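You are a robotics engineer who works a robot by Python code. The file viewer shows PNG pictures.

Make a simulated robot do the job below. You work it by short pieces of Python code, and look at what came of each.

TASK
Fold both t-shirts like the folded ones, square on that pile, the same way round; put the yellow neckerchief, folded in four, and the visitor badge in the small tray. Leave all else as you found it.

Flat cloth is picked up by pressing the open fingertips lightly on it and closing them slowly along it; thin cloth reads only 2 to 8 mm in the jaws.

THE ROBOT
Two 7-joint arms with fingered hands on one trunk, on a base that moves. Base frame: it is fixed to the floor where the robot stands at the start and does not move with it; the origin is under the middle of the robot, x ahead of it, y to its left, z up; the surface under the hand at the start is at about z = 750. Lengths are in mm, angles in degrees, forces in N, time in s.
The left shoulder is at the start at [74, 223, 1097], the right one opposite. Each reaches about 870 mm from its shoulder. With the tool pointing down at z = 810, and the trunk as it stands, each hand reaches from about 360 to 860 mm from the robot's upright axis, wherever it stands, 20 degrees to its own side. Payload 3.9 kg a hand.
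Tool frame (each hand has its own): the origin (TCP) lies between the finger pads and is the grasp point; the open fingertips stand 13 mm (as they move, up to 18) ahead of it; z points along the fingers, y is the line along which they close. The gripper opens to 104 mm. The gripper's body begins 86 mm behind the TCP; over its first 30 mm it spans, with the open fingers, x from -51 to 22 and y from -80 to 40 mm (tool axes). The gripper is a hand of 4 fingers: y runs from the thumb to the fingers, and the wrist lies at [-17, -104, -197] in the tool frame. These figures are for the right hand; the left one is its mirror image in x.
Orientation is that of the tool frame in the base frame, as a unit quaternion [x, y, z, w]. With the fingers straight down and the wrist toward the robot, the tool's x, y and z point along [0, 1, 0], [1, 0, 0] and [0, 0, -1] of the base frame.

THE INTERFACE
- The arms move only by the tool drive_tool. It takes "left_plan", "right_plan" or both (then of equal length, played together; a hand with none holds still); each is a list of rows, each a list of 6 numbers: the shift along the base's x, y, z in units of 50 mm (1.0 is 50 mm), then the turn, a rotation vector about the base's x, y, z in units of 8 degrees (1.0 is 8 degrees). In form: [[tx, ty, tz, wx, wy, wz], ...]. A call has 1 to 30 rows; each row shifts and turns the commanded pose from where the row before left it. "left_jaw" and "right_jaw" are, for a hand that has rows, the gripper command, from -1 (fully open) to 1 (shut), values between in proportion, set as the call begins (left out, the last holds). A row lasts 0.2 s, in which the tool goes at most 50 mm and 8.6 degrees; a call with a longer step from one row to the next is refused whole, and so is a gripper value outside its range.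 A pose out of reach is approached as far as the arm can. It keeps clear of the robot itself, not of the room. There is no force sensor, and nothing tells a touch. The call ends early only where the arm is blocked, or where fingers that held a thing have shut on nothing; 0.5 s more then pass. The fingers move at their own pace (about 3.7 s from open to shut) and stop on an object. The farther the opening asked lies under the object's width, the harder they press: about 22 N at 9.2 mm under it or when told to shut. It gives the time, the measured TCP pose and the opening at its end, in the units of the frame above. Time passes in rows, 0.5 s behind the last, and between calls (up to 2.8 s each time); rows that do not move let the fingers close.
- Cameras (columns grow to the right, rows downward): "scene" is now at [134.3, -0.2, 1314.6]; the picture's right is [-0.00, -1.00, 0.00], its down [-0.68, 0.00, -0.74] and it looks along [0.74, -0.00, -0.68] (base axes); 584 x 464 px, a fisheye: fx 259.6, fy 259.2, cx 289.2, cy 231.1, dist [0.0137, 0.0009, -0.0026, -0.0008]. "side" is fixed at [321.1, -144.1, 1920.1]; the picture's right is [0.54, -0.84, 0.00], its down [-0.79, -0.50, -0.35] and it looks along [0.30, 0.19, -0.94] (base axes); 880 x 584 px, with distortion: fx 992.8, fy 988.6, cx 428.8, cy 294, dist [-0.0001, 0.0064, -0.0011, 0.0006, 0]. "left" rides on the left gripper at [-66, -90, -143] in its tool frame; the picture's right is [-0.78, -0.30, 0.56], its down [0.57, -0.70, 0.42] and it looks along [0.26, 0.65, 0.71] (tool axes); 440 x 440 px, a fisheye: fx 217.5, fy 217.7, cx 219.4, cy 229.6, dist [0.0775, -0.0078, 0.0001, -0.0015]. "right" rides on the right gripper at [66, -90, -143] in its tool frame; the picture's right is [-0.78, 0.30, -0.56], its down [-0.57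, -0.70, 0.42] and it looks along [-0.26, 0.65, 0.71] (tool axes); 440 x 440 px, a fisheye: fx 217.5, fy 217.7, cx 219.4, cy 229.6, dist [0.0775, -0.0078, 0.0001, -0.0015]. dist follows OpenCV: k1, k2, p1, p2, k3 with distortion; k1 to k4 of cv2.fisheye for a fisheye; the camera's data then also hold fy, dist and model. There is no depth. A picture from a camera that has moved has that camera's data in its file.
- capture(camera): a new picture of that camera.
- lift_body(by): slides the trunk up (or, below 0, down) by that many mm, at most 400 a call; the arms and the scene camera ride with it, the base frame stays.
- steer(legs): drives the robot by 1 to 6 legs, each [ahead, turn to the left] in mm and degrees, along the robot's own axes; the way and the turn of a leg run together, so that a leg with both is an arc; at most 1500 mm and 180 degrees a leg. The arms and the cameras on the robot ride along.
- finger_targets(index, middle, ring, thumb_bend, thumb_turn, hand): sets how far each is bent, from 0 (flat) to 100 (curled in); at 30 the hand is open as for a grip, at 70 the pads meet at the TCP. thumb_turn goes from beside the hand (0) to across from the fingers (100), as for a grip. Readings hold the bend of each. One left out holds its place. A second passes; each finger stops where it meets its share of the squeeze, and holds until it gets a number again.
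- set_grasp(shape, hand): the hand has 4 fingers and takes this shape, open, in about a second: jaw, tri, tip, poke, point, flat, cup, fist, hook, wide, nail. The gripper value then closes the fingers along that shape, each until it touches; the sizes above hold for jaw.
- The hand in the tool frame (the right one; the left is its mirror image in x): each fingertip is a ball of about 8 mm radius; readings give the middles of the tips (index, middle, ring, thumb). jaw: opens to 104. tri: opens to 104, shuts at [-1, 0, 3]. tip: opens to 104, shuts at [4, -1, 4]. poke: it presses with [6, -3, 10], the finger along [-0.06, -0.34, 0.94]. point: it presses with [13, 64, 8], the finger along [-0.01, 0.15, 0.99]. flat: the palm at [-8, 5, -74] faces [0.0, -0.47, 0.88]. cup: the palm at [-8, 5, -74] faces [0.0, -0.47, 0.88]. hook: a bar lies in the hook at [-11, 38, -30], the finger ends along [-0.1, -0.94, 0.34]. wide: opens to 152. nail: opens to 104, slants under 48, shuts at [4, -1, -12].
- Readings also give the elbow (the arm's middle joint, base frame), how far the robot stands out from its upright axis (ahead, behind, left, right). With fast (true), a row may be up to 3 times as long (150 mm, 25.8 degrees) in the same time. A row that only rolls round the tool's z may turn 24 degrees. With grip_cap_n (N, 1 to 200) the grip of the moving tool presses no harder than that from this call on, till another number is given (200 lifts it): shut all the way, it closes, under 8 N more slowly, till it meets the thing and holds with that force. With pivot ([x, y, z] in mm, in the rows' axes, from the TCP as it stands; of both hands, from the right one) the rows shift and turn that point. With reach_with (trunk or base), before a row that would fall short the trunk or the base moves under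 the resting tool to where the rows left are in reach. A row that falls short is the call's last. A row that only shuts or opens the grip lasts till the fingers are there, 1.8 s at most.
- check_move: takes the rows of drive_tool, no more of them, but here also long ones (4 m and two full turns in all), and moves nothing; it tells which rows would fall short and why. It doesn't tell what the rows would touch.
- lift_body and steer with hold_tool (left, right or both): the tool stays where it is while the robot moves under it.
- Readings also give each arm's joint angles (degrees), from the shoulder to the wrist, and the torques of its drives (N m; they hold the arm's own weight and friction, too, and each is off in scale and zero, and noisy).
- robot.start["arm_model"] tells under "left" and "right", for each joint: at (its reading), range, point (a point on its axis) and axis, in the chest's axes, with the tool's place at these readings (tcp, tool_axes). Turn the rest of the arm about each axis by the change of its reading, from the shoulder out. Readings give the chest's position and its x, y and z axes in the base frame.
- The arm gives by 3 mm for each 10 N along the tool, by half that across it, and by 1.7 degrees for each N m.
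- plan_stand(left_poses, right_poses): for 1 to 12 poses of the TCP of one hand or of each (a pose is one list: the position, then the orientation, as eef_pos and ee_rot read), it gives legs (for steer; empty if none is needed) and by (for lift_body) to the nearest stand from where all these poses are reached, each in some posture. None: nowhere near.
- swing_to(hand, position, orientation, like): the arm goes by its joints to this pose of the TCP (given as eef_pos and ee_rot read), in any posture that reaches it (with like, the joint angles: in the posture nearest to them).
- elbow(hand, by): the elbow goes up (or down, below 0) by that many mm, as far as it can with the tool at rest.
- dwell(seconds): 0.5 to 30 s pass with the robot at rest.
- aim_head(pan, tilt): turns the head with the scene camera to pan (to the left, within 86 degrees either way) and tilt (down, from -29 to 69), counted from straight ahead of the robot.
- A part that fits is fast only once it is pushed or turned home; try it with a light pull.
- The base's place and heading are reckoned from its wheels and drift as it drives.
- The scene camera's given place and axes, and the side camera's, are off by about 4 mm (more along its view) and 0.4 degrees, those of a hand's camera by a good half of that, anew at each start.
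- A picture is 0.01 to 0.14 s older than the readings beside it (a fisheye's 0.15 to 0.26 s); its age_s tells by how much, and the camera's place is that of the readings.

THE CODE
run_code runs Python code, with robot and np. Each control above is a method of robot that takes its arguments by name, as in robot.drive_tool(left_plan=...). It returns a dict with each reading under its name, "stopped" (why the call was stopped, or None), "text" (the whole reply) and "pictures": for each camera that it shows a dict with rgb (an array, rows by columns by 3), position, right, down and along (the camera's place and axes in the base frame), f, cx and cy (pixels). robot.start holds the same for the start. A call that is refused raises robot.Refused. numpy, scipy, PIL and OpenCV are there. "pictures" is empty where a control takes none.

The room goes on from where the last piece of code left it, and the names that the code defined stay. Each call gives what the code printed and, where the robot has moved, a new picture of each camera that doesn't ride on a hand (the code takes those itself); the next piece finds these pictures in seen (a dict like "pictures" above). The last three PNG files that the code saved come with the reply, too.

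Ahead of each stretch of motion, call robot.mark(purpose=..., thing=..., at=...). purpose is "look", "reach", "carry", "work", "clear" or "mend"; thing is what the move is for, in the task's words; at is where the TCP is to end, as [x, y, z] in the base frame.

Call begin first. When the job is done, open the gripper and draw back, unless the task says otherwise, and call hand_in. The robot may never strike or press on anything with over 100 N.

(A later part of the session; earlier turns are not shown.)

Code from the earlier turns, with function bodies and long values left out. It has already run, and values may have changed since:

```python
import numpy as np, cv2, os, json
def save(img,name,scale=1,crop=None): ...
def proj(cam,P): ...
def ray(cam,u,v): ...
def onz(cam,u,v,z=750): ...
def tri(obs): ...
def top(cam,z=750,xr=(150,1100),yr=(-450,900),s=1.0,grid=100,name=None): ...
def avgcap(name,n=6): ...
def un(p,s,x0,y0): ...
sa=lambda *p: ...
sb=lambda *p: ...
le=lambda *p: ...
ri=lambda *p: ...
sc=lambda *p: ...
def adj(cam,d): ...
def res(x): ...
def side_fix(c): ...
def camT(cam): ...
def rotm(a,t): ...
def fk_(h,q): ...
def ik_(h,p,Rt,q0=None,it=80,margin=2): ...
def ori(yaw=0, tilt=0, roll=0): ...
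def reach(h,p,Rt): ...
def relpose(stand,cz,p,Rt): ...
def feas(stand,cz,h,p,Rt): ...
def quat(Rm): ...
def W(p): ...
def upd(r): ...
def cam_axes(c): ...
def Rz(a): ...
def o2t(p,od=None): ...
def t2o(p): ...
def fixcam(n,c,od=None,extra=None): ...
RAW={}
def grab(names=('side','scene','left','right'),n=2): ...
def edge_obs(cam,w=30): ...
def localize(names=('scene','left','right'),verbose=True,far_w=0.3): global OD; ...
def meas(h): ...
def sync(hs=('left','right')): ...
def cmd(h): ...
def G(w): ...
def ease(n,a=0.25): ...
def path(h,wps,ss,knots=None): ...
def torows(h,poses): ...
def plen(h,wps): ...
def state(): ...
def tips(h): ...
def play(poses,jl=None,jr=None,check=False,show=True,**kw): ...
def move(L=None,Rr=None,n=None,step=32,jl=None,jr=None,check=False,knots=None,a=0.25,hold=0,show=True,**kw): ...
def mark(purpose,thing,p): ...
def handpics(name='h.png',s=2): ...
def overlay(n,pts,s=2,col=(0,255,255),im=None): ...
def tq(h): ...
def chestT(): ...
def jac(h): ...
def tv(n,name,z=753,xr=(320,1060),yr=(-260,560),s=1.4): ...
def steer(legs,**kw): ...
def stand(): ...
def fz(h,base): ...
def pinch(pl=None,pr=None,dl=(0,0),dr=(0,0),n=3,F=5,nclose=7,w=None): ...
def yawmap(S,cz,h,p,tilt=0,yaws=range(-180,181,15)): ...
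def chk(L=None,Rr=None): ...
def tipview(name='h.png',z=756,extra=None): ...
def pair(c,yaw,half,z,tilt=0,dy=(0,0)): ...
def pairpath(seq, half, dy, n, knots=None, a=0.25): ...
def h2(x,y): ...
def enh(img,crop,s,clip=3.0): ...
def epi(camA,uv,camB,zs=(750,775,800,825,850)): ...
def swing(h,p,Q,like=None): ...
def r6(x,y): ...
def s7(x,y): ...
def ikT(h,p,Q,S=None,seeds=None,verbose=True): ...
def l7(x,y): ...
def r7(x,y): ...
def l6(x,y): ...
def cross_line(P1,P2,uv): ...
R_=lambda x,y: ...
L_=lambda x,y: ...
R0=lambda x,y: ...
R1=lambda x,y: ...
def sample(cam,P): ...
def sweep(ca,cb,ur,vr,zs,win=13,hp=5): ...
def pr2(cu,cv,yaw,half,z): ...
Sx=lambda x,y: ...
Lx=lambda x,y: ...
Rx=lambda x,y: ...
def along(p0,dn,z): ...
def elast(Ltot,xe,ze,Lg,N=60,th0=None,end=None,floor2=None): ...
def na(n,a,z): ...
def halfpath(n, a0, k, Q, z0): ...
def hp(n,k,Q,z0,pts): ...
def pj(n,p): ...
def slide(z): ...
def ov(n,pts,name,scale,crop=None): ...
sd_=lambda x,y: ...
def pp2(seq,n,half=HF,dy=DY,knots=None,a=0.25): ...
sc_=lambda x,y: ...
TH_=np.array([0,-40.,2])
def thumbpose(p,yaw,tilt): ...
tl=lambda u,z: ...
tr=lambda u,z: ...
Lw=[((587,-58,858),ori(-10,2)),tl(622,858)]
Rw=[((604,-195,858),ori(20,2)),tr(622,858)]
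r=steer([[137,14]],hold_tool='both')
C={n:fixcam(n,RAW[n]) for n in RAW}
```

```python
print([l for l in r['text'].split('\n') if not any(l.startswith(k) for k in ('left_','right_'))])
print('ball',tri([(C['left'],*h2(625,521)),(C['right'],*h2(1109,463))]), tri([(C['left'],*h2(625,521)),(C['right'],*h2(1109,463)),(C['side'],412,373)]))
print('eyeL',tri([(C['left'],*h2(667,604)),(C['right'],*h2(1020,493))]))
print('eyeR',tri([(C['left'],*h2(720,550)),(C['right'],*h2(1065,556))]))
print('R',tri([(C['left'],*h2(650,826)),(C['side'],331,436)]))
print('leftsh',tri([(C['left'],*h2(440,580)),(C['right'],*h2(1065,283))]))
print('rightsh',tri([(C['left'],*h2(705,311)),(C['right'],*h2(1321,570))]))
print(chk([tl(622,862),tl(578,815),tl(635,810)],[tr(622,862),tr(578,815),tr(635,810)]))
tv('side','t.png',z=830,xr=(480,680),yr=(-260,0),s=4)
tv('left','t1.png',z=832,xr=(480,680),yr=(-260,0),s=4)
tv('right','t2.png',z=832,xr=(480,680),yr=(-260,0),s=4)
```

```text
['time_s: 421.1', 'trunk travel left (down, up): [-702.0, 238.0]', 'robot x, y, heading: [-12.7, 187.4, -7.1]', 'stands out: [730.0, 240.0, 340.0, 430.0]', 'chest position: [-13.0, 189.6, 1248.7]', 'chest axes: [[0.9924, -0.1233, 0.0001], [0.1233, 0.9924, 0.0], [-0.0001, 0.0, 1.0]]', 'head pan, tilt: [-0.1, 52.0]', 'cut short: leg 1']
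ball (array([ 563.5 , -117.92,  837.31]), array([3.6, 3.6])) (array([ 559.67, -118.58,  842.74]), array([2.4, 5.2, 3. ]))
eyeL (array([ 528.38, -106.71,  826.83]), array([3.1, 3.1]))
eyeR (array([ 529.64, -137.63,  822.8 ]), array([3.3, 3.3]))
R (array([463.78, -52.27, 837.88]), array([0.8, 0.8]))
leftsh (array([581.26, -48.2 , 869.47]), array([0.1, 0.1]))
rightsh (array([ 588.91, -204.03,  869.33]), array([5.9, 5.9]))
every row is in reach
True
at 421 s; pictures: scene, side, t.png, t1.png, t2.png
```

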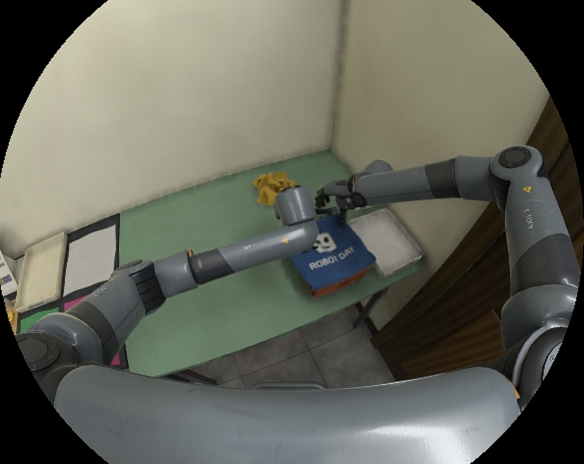

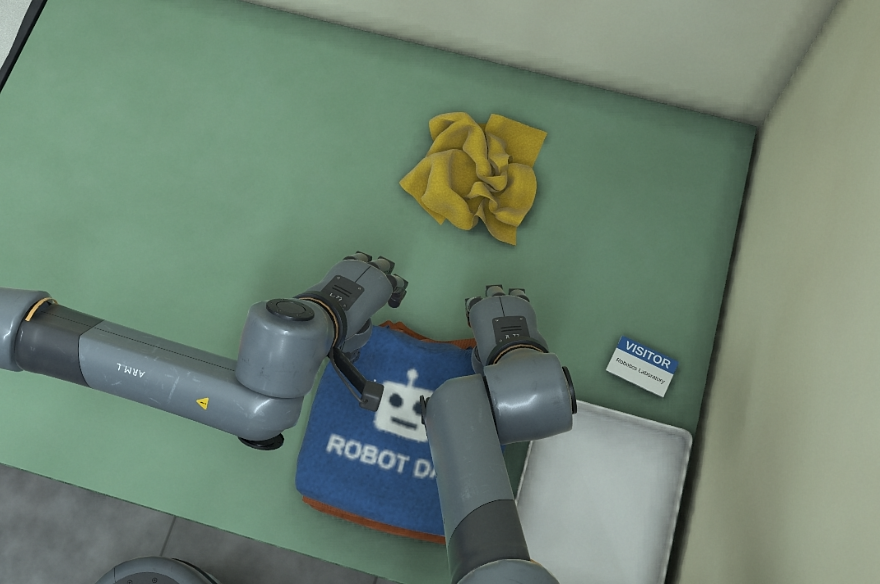

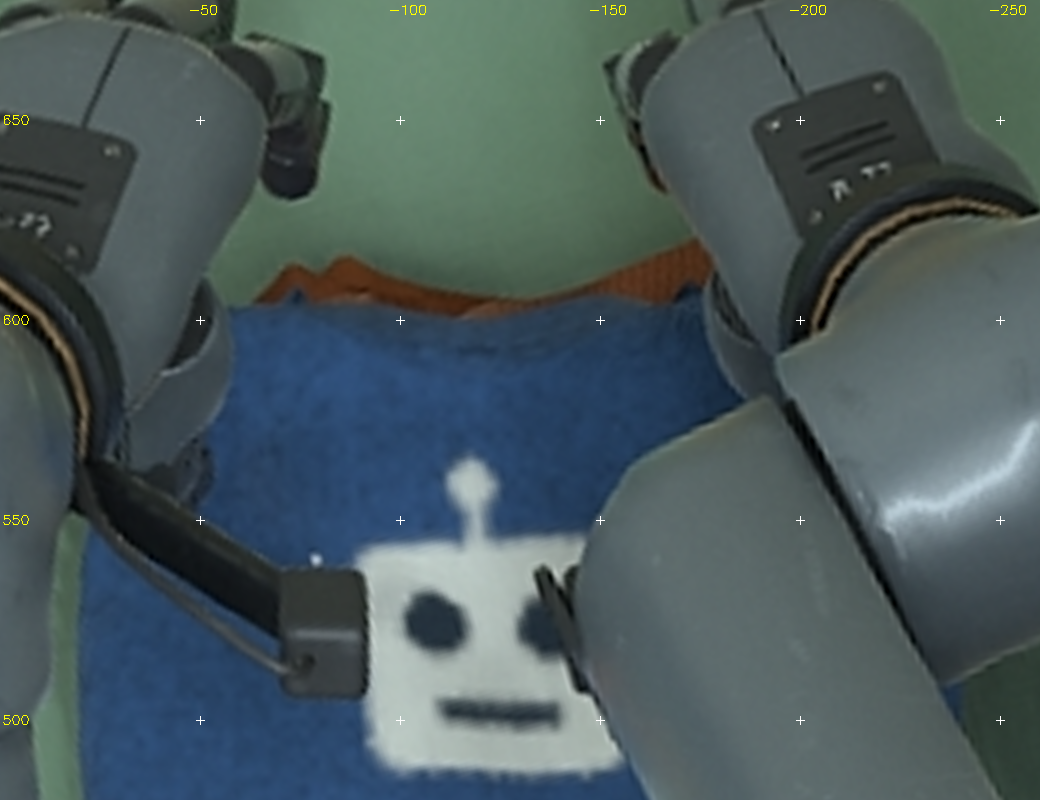

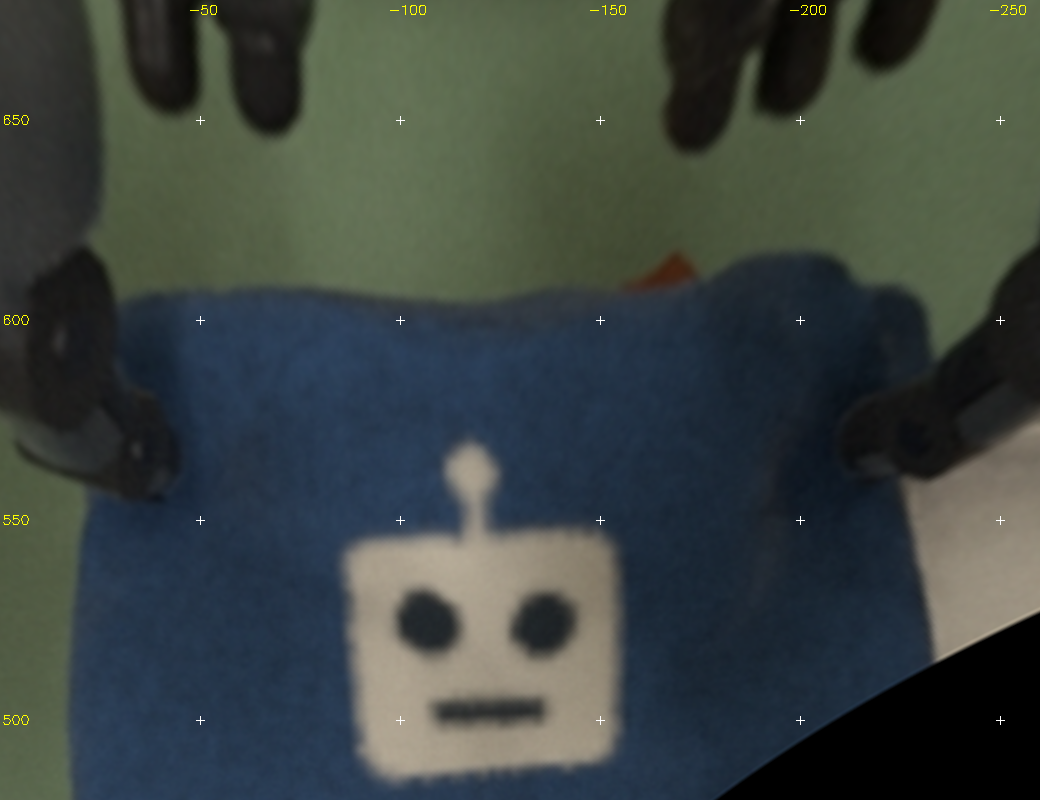

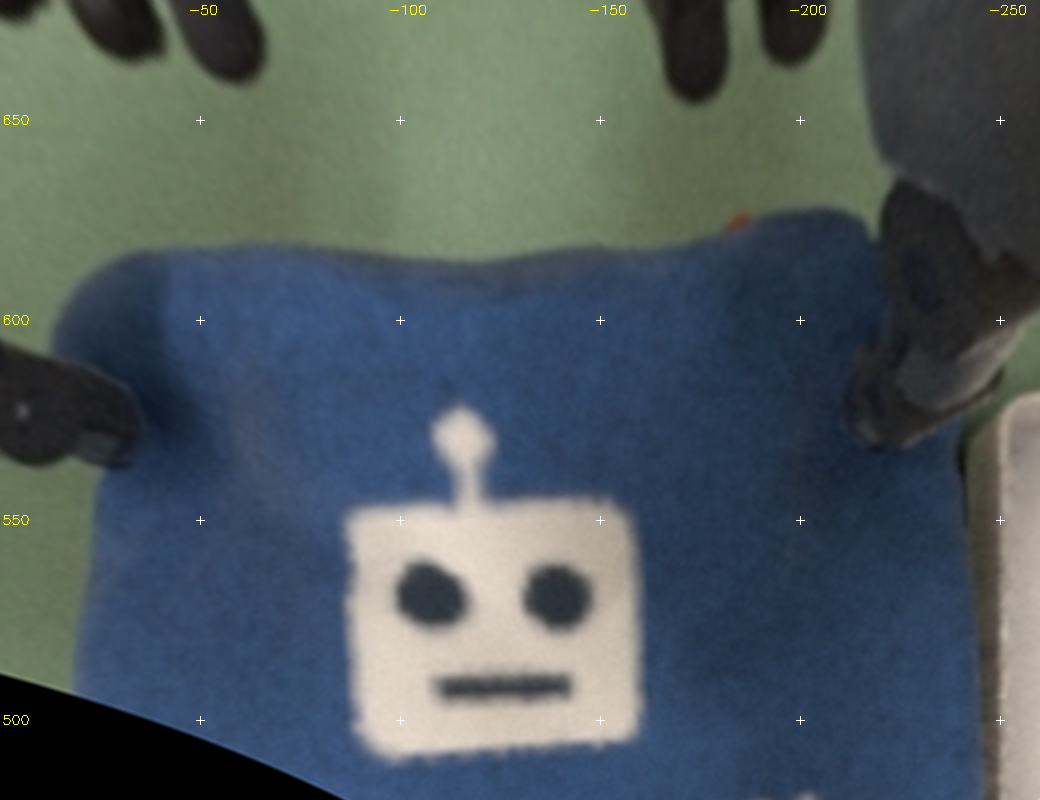

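```python
tl=lambda u,z: thumbpose((u+2,-63,z),-21,12)
tr=lambda u,z: thumbpose((u+8,-188,z),26,12)
W_=[(585,874),(622,868),(620,843),(598,820),(595,815)]
Lw=[tl(*w) for w in W_]; Rw=[tr(*w) for w in W_]
print(chk(Lw,Rw))
move(L=Lw,Rr=Rw,n=13,knots=[0,1,2,2.9,4.1,4.6])
C=grab()
handpics('h.png')
tv('side','t.png',z=830,xr=(480,680),yr=(-260,0),s=4)
print(tips('left')[3],tips('right')[3])
```

```text
every row is in reach
True
left [633.3 -77.2 825.6] err [ 0.2 -0.3  0.3] rot err 0.3 w 60.5 q [43.1, 20.3, -69.6, 75.6, -1.9, -61.3, 84.7] tq [15.69, 0.35, 6.04, 4.68, -1.06, 0.13, 0.02]
right [ 639.2 -170.7  827.7] err [1.4 0.3 2.4] rot err 0.4 w 65.5 q [66.8, 43.3, -91.6, 72.3, 104.6, -12.3, -21.8] tq [14.82, 4.47, 4.9, 0.61, -0.75, 0.0, 0.05]
[597.57 -63.44 814.14] [ 605.25 -187.52  817.14]
at 424 s; pictures: scene, side, h.png, t.png
```

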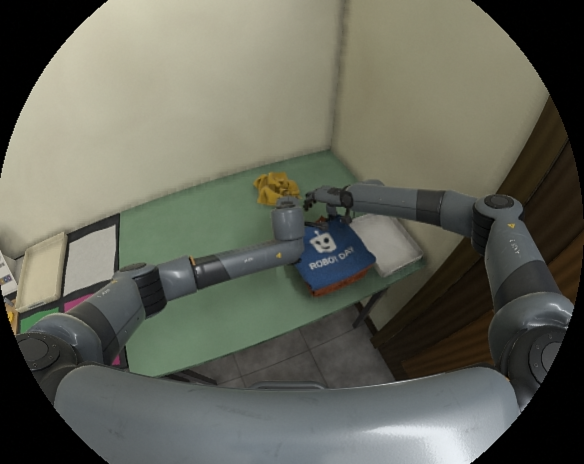

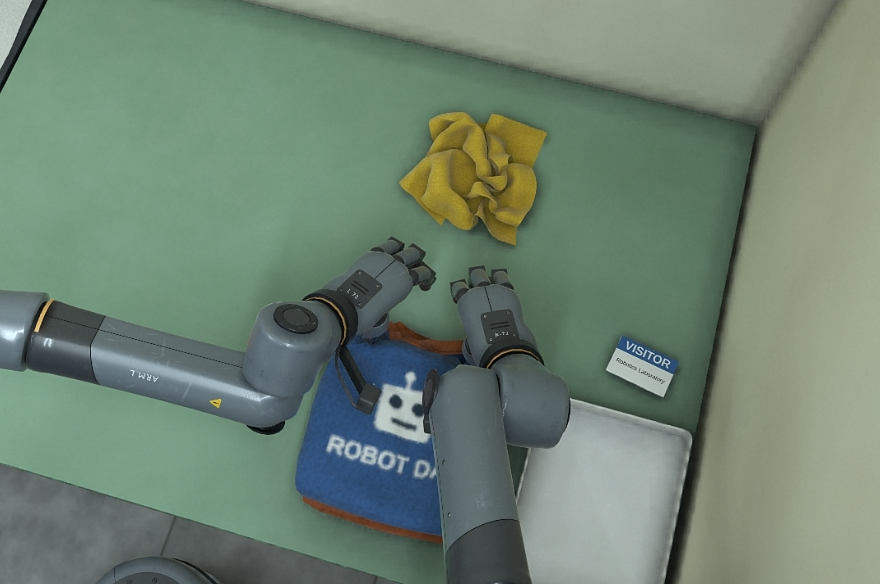

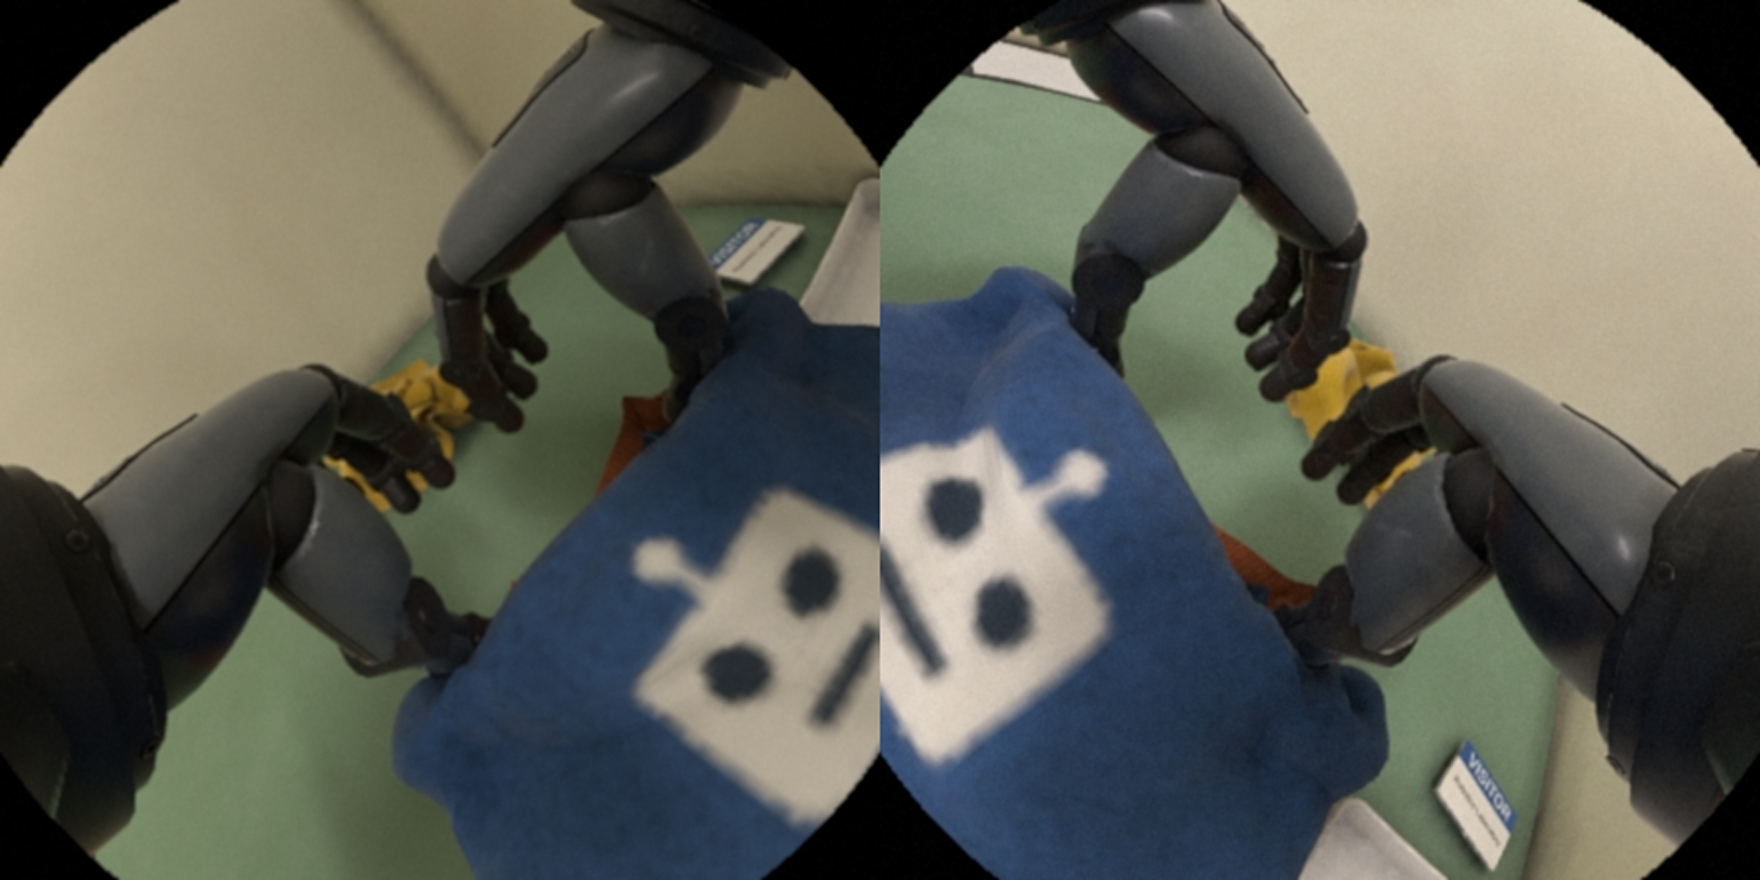

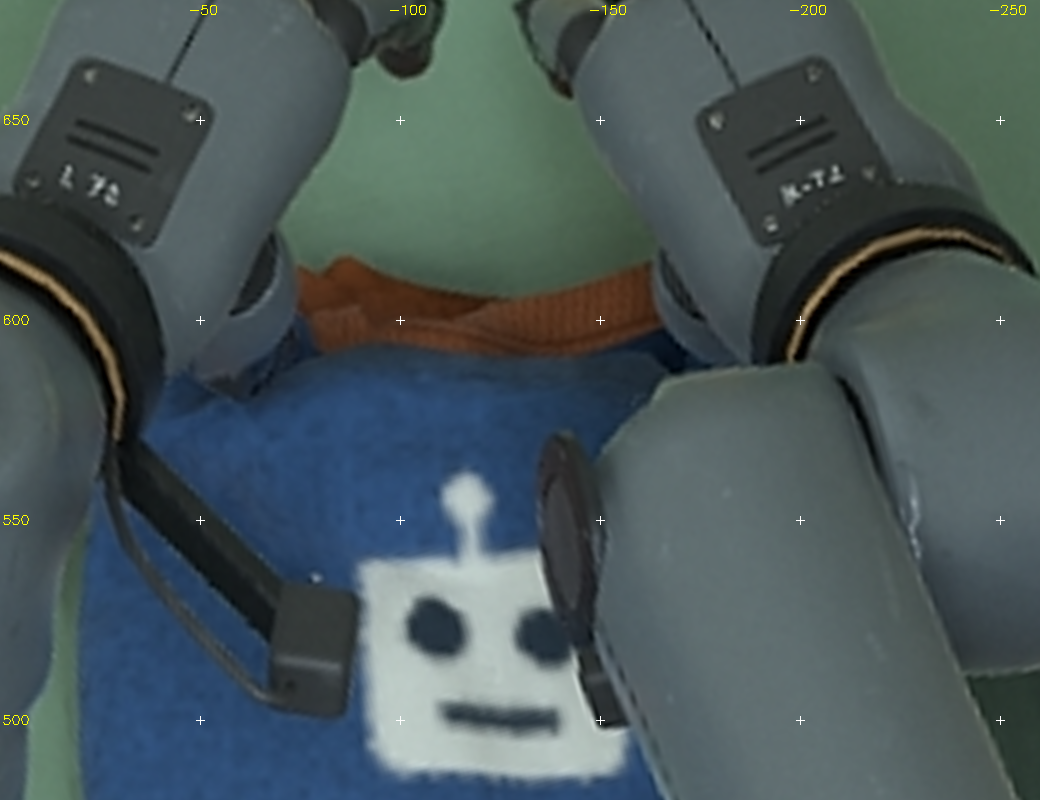

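```python
Lw=[tl(597,813),tl(615,811)]; Rw=[tr(597,816),tr(615,814.5)]
move(L=Lw,Rr=Rw,n=6,knots=[0,1,5])
C=grab()
handpics('h.png')
tv('side','t.png',z=820,xr=(480,680),yr=(-260,0),s=4)
print(tips('left')[3],tips('right')[3])
```

```text
left [652.2 -76.9 821.2] err [-0.9 -0.  -0.1] rot err 0.3 w 61.9 q [44.2, 19.6, -69.1, 71.4, -0.9, -58.2, 83.9] tq [16.31, 1.22, 6.13, 4.77, -1.33, 0.08, 0.07]
right [ 656.7 -171.4  826. ] err [-1.1 -0.4  1.2] rot err 0.4 w 64.4 q [64.1, 38.9, -84.5, 64.9, 107.2, -17.5, -28.8] tq [16.46, 4.28, 7.07, 1.11, -0.87, 0.83, -0.05]
[617.14 -63.24 810.18] [ 620.63 -190.08  815.22]
at 426 s; pictures: scene, side, h.png, t.png
```

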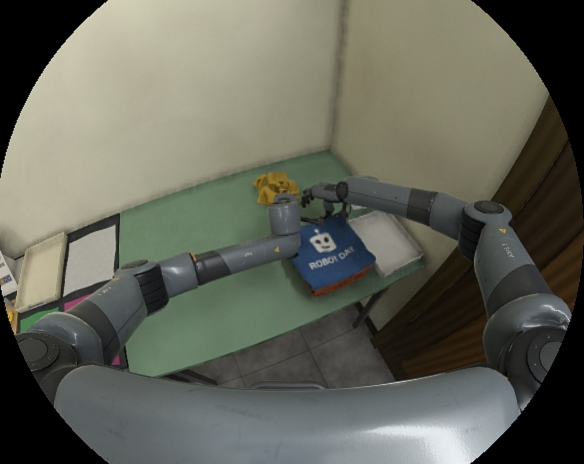

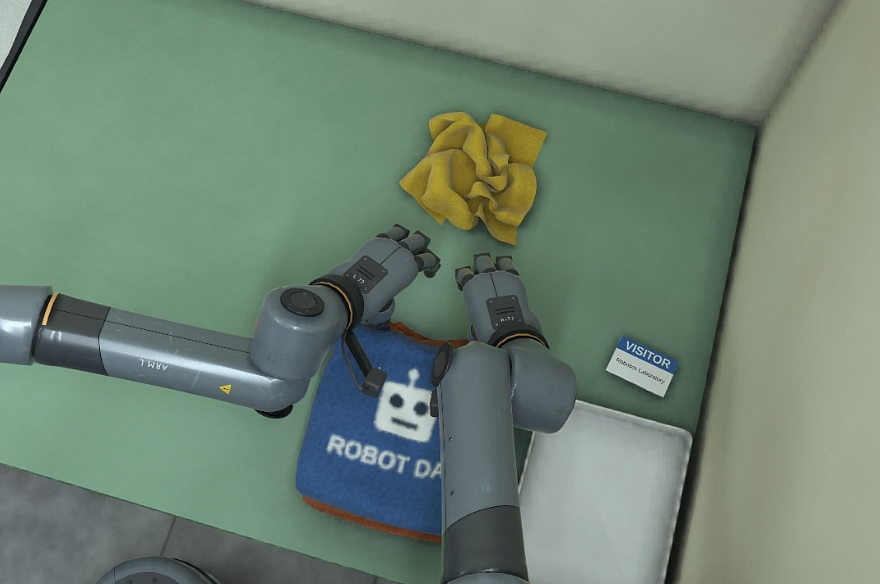

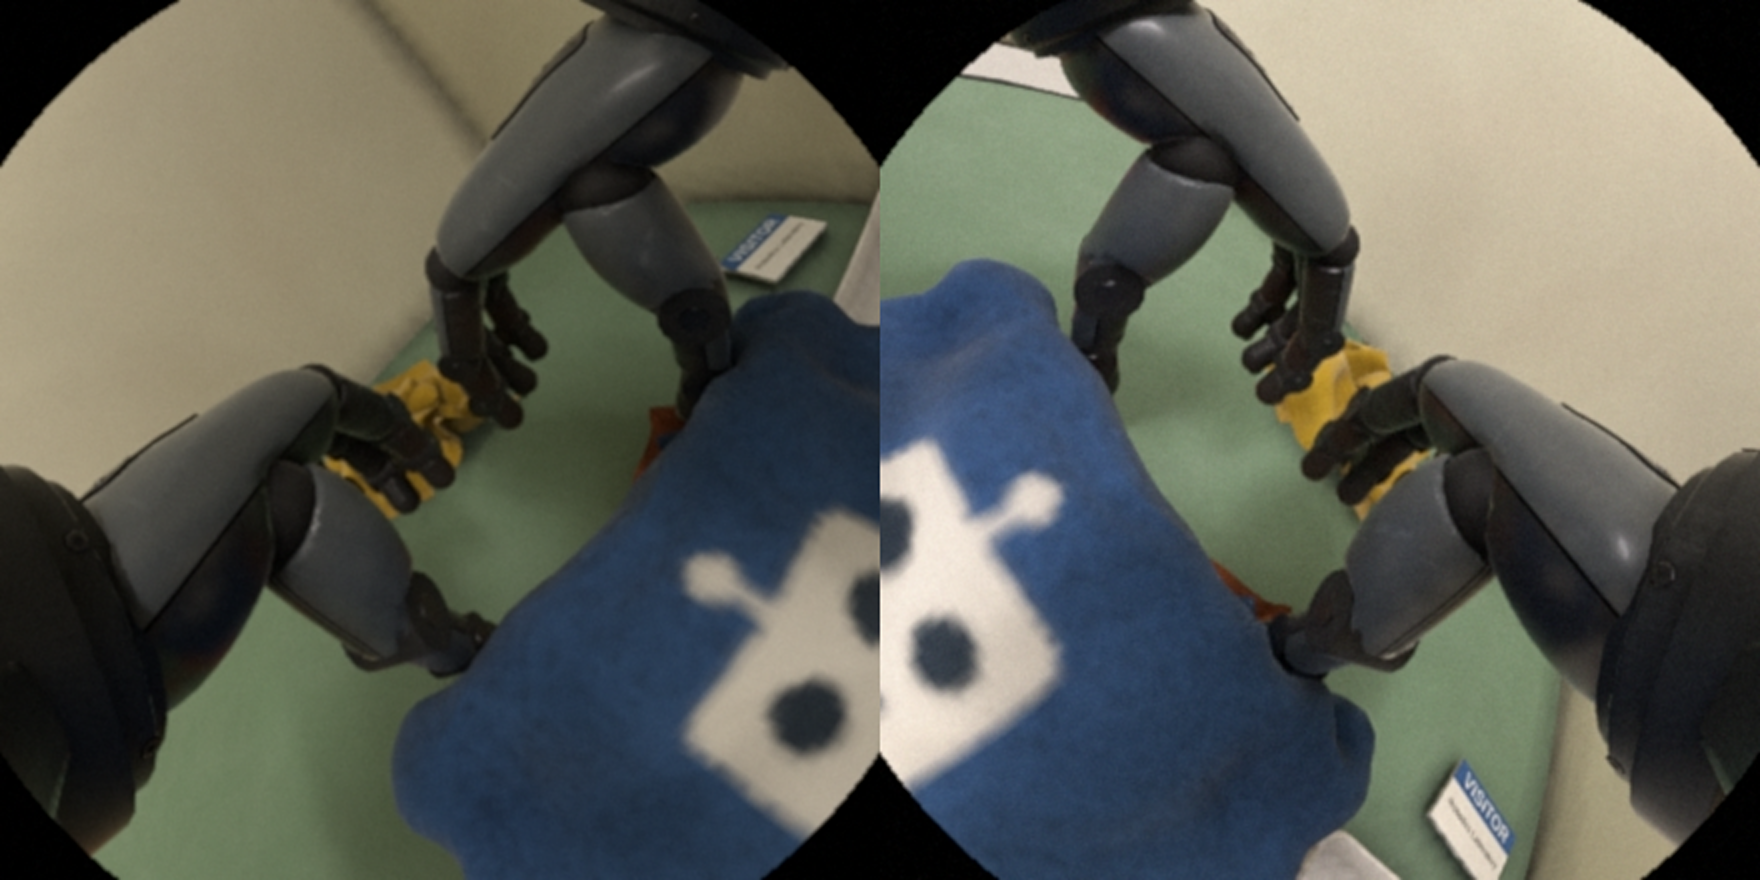

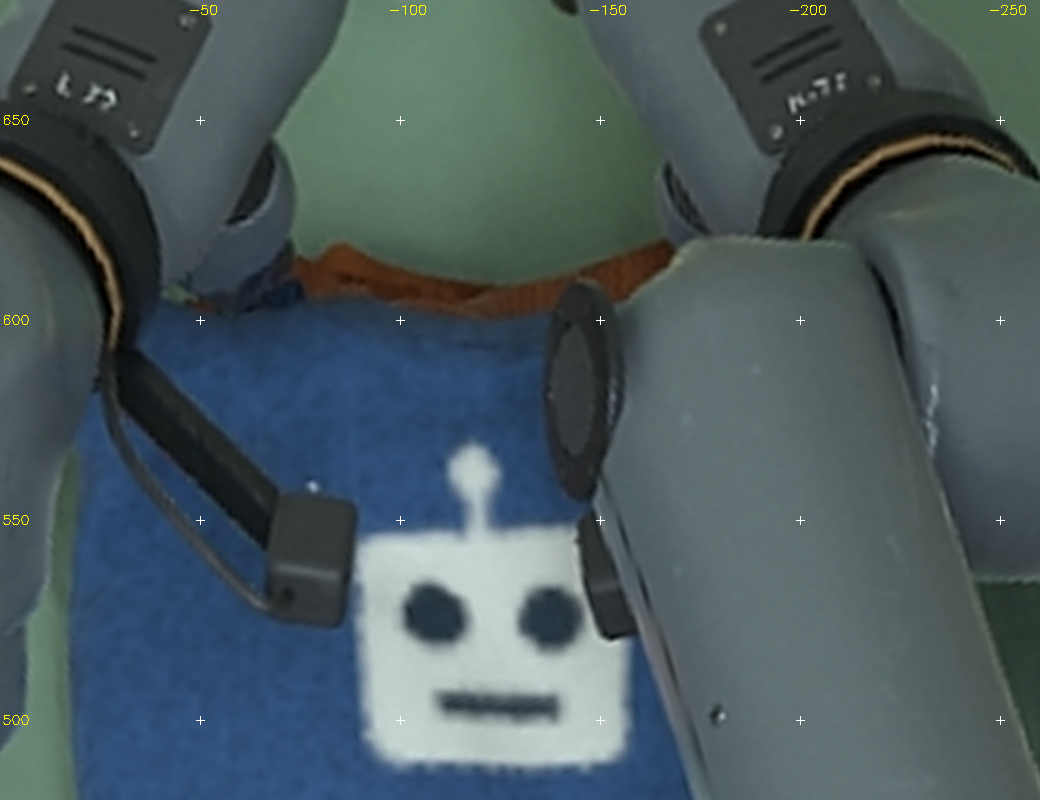

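```python
mark('mend','blue t-shirt collar',(590,-126,838))
QL,QR=ori(-15,0),ori(19,0)
Lw=[tl(620,845),((640,-72,878),ori(-19,8)),((600,-62,876),ori(-16,2)),((586,-59,852),QL),((586,-59,838),QL)]
Rw=[tr(620,848),((647,-177,880),ori(23,8)),((610,-189,878),ori(20,2)),((598,-192,854),QR),((598,-192,840),QR)]
print(chk(Lw,Rw))
move(L=Lw,Rr=Rw,n=11)
C=grab()
handpics('h.png')
print(tips('left'),tips('right'))
```

```text
every row is in reach
True
left [586.  -59.  837.8] err [-0.   0.  -0.2] rot err 0.2 w 59.8 q [42.1, 20.6, -66.0, 85.3, 9.7, -76.2, 81.6] tq [15.12, 0.0, 6.34, 4.7, -1.44, 0.2, 0.07]
right [ 597.7 -192.2  839.7] err [-0.3 -0.2 -0.3] rot err 0.2 w 64.1 q [80.4, 48.1, -113.3, 83.4, 79.3, -11.1, 22.0] tq [17.07, 5.47, 7.04, -0.68, -0.94, 0.77, 0.09]
[[619.9  -78.16 834.01]
 [625.68 -58.07 834.91]
 [631.88 -37.17 837.11]
 [548.66 -49.18 835.59]] [[ 632.31 -169.58  835.62]
 [ 639.12 -189.76  836.56]
 [ 646.32 -210.43  838.6 ]
 [ 558.53 -205.54  835.76]]
at 429 s; pictures: scene, side, h.png
```

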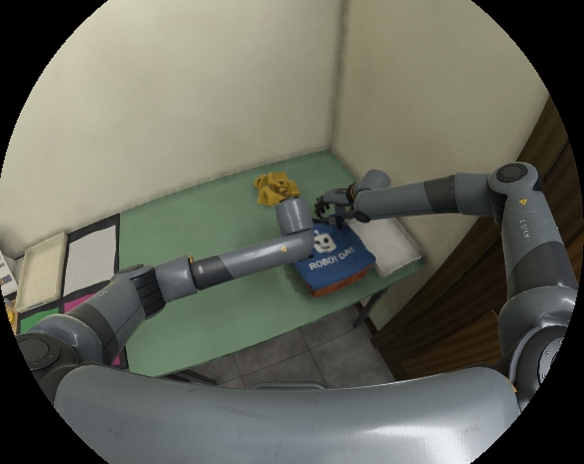

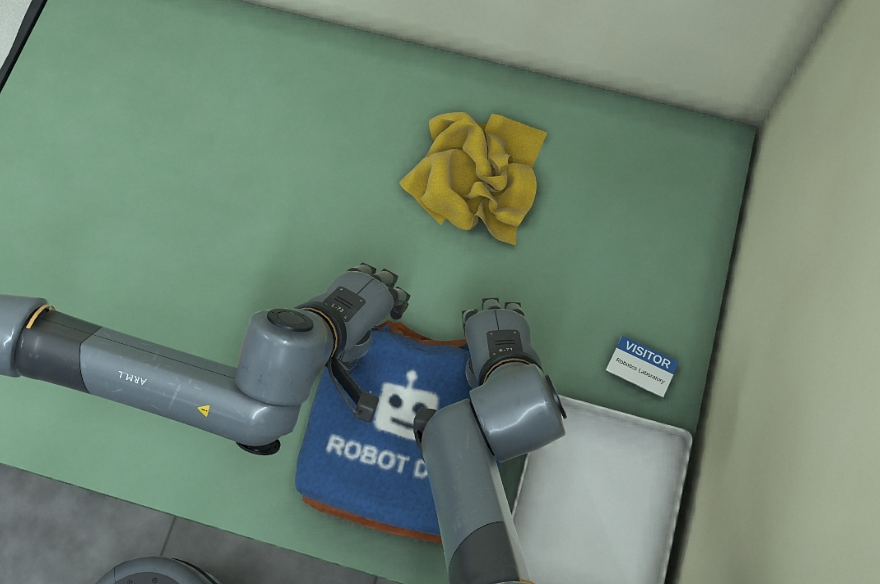

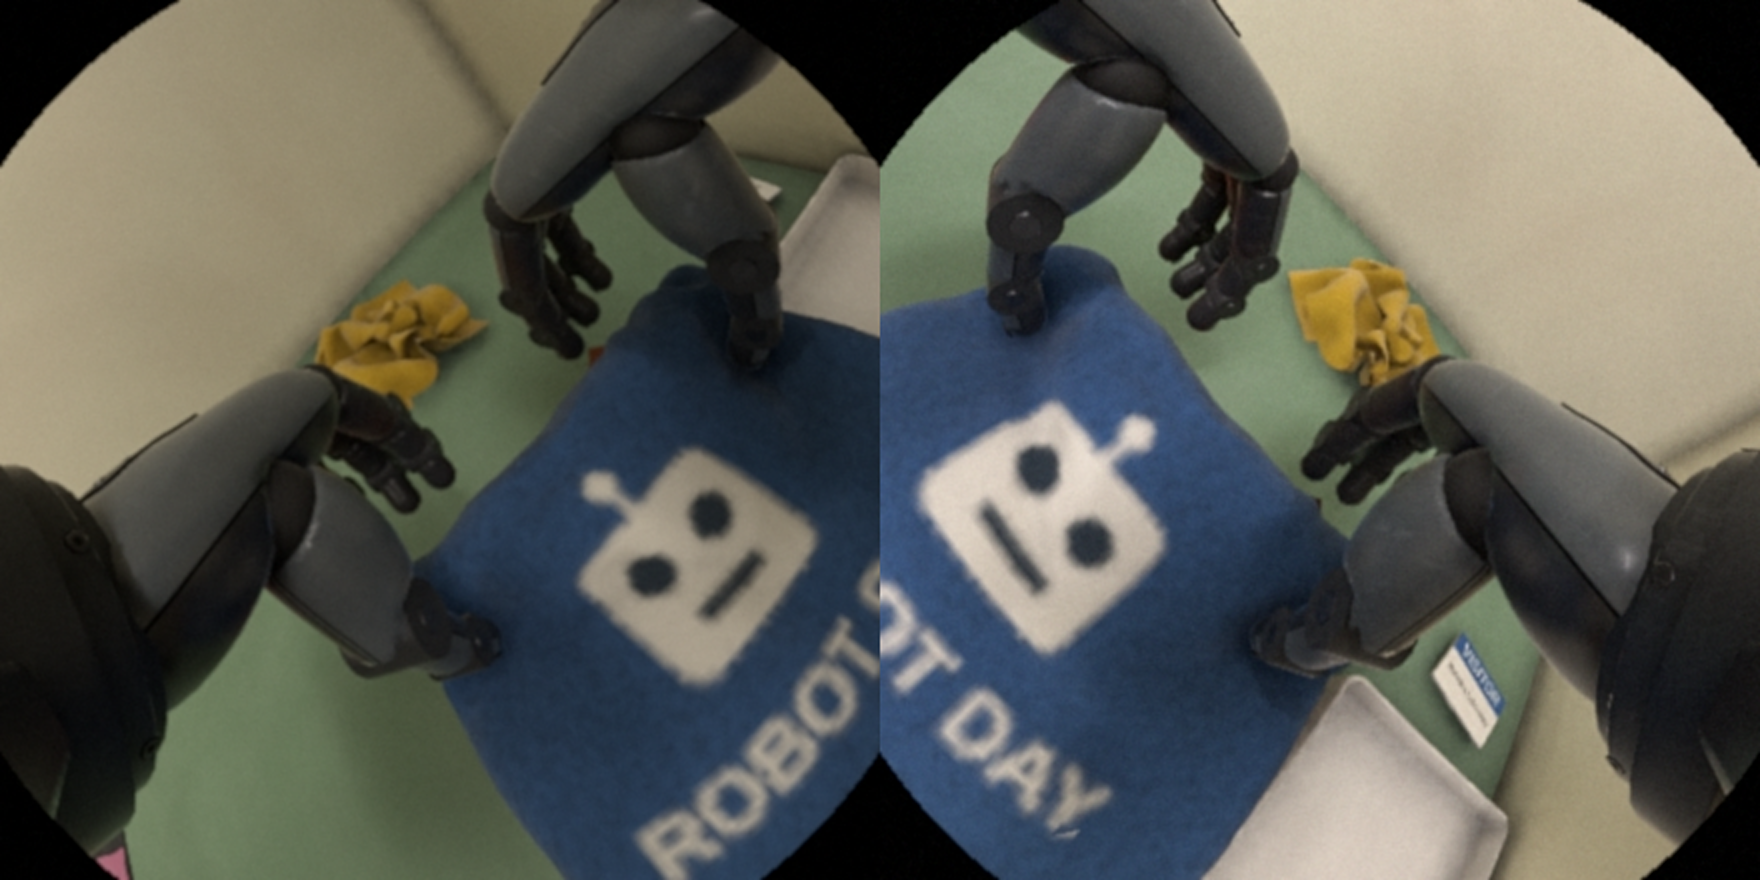

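```python
move(L=[((585,-59,838),QL)],Rr=[((596,-192,840),QR)],n=1,jl=1,jr=1,hold=12)
C=grab()
handpics('h.png')
tv('side','t.png',z=820,xr=(360,680),yr=(-280,20),s=3)
print(tips('left'),tips('right'))
```

```text
left [585.  -58.9 837.4] err [-0.   0.1 -0.6] rot err 0.1 w 0.0 q [42.0, 20.6, -66.0, 85.4, 9.6, -76.2, 81.7] tq [14.76, 0.14, 6.21, 4.75, -1.27, -0.03, 0.01]
right [ 595.6 -192.5  840.1] err [-0.4 -0.5  0.1] rot err 0.2 w 0.0 q [80.1, 48.6, -113.1, 84.0, 78.0, -11.2, 22.9] tq [16.89, 5.33, 6.39, -0.92, -0.87, 0.54, 0.06]
[[586.8  -66.4  832.51]
 [592.11 -48.88 831.99]
 [592.98 -30.88 837.56]
 [574.83 -55.43 833.38]] [[ 597.22 -184.59  835.29]
 [ 604.31 -201.28  834.62]
 [ 605.97 -219.76  839.35]
 [ 581.61 -196.91  836.19]]
at 432 s; pictures: scene, side, h.png, t.png
```

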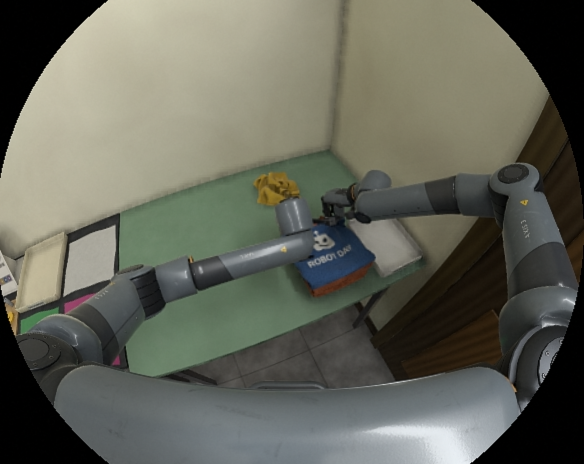

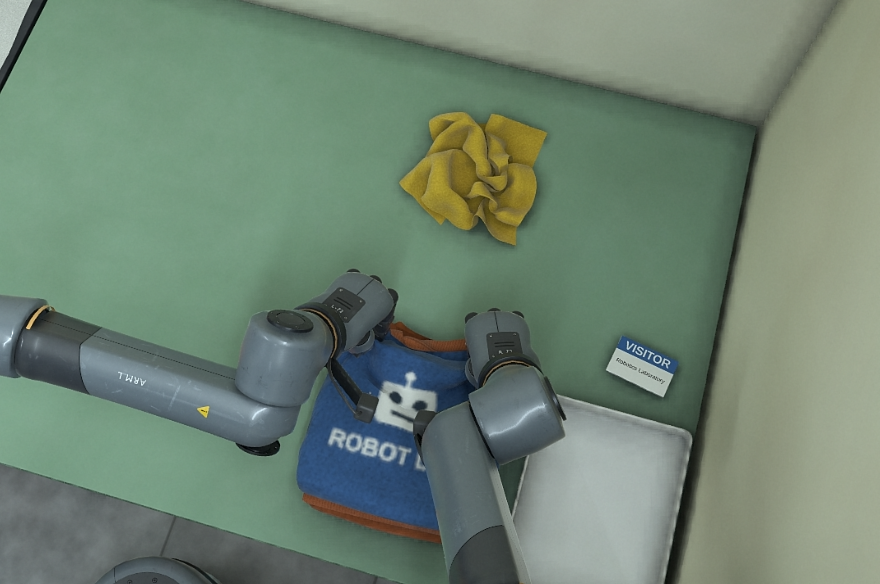

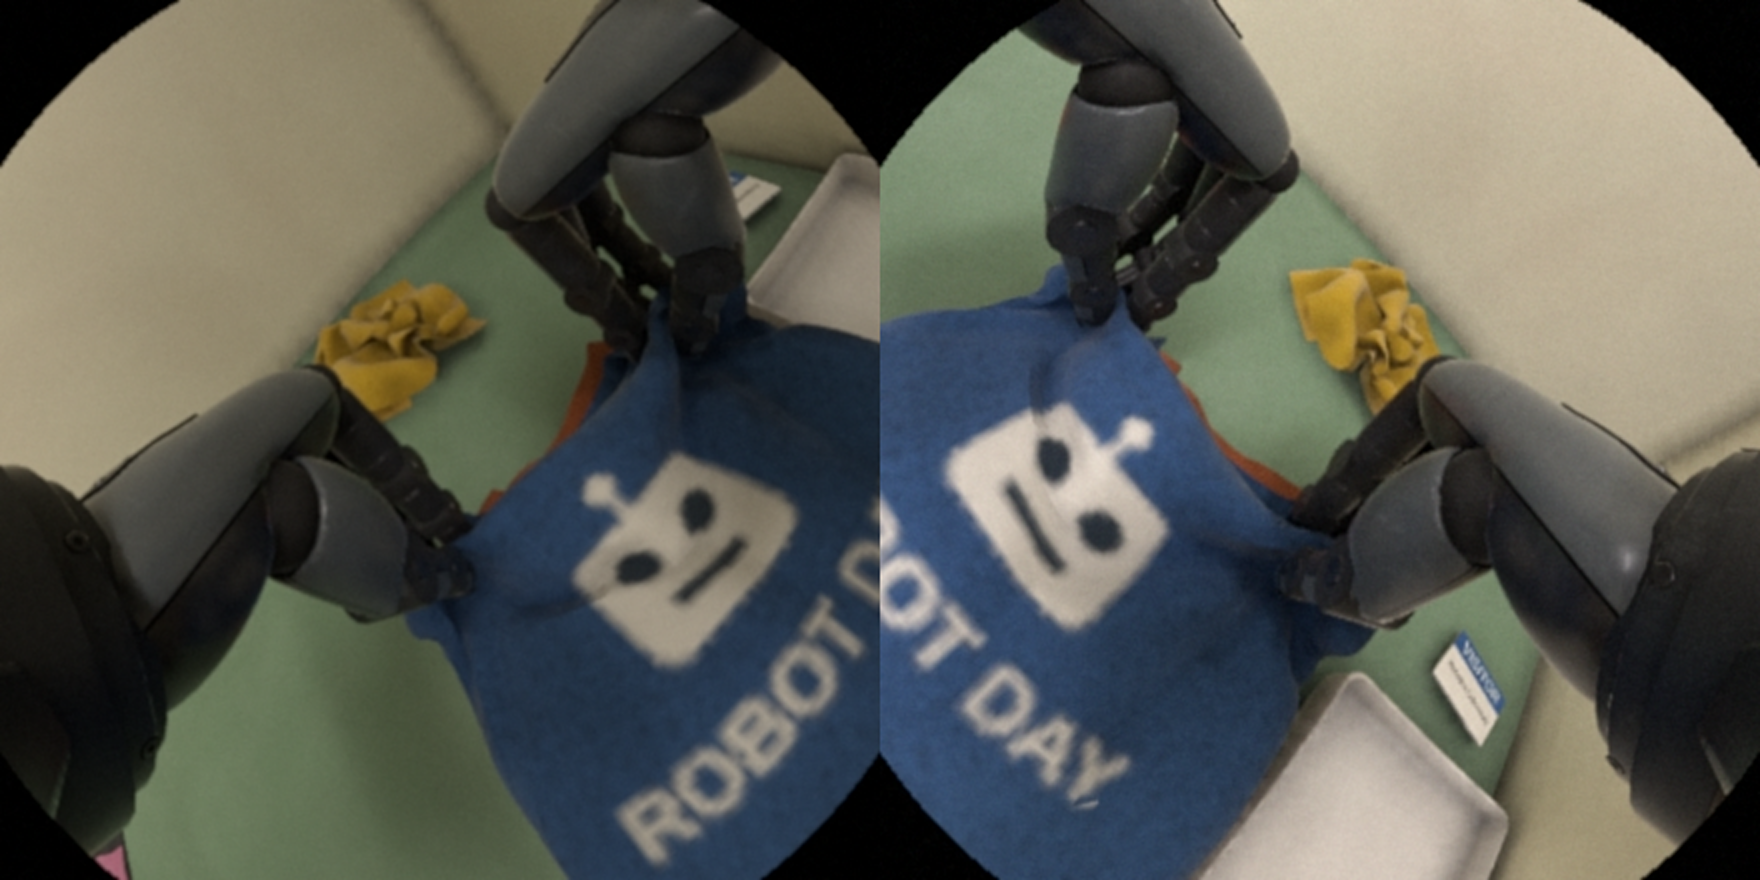

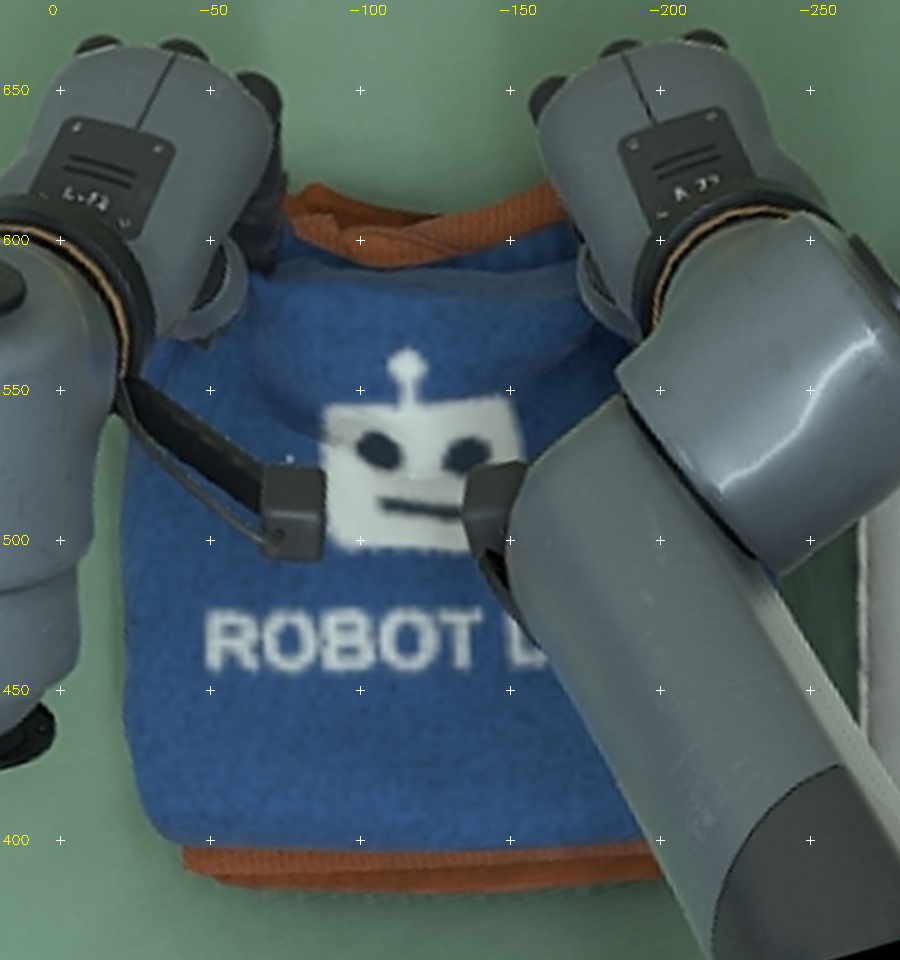

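```python
move(L=[((579,-59,828),QL),((577,-59,817),QL)],Rr=[((589,-192,831),QR),((587,-192,821),QR)],n=5)
C=grab()
handpics('h.png')
tv('side','t.png',z=815,xr=(480,680),yr=(-260,0),s=4)
print(tips('left'),tips('right'))
```

```text
left [576.6 -59.1 820.2] err [-0.4 -0.1  3.2] rot err 0.4 w 0.0 q [40.7, 19.5, -67.2, 83.5, 7.7, -74.7, 83.1] tq [11.07, -0.22, 4.06, 4.19, -0.19, -0.01, -0.05]
right [ 588.4 -191.4  827.4] err [1.4 0.6 6.4] rot err 0.6 w 0.0 q [76.7, 49.0, -111.2, 83.8, 71.1, -10.8, 26.9] tq [10.97, 3.79, 2.7, 0.88, -0.39, -0.5, -0.01]
[[579.96 -66.36 814.75]
 [583.71 -49.15 814.79]
 [584.53 -31.14 820.32]
 [567.28 -55.64 815.74]] [[ 590.   -183.41  822.61]
 [ 597.1  -200.11  822.  ]
 [ 598.72 -218.59  826.73]
 [ 574.1  -196.15  823.36]]
at 434 s; pictures: scene, side, h.png, t.png
```

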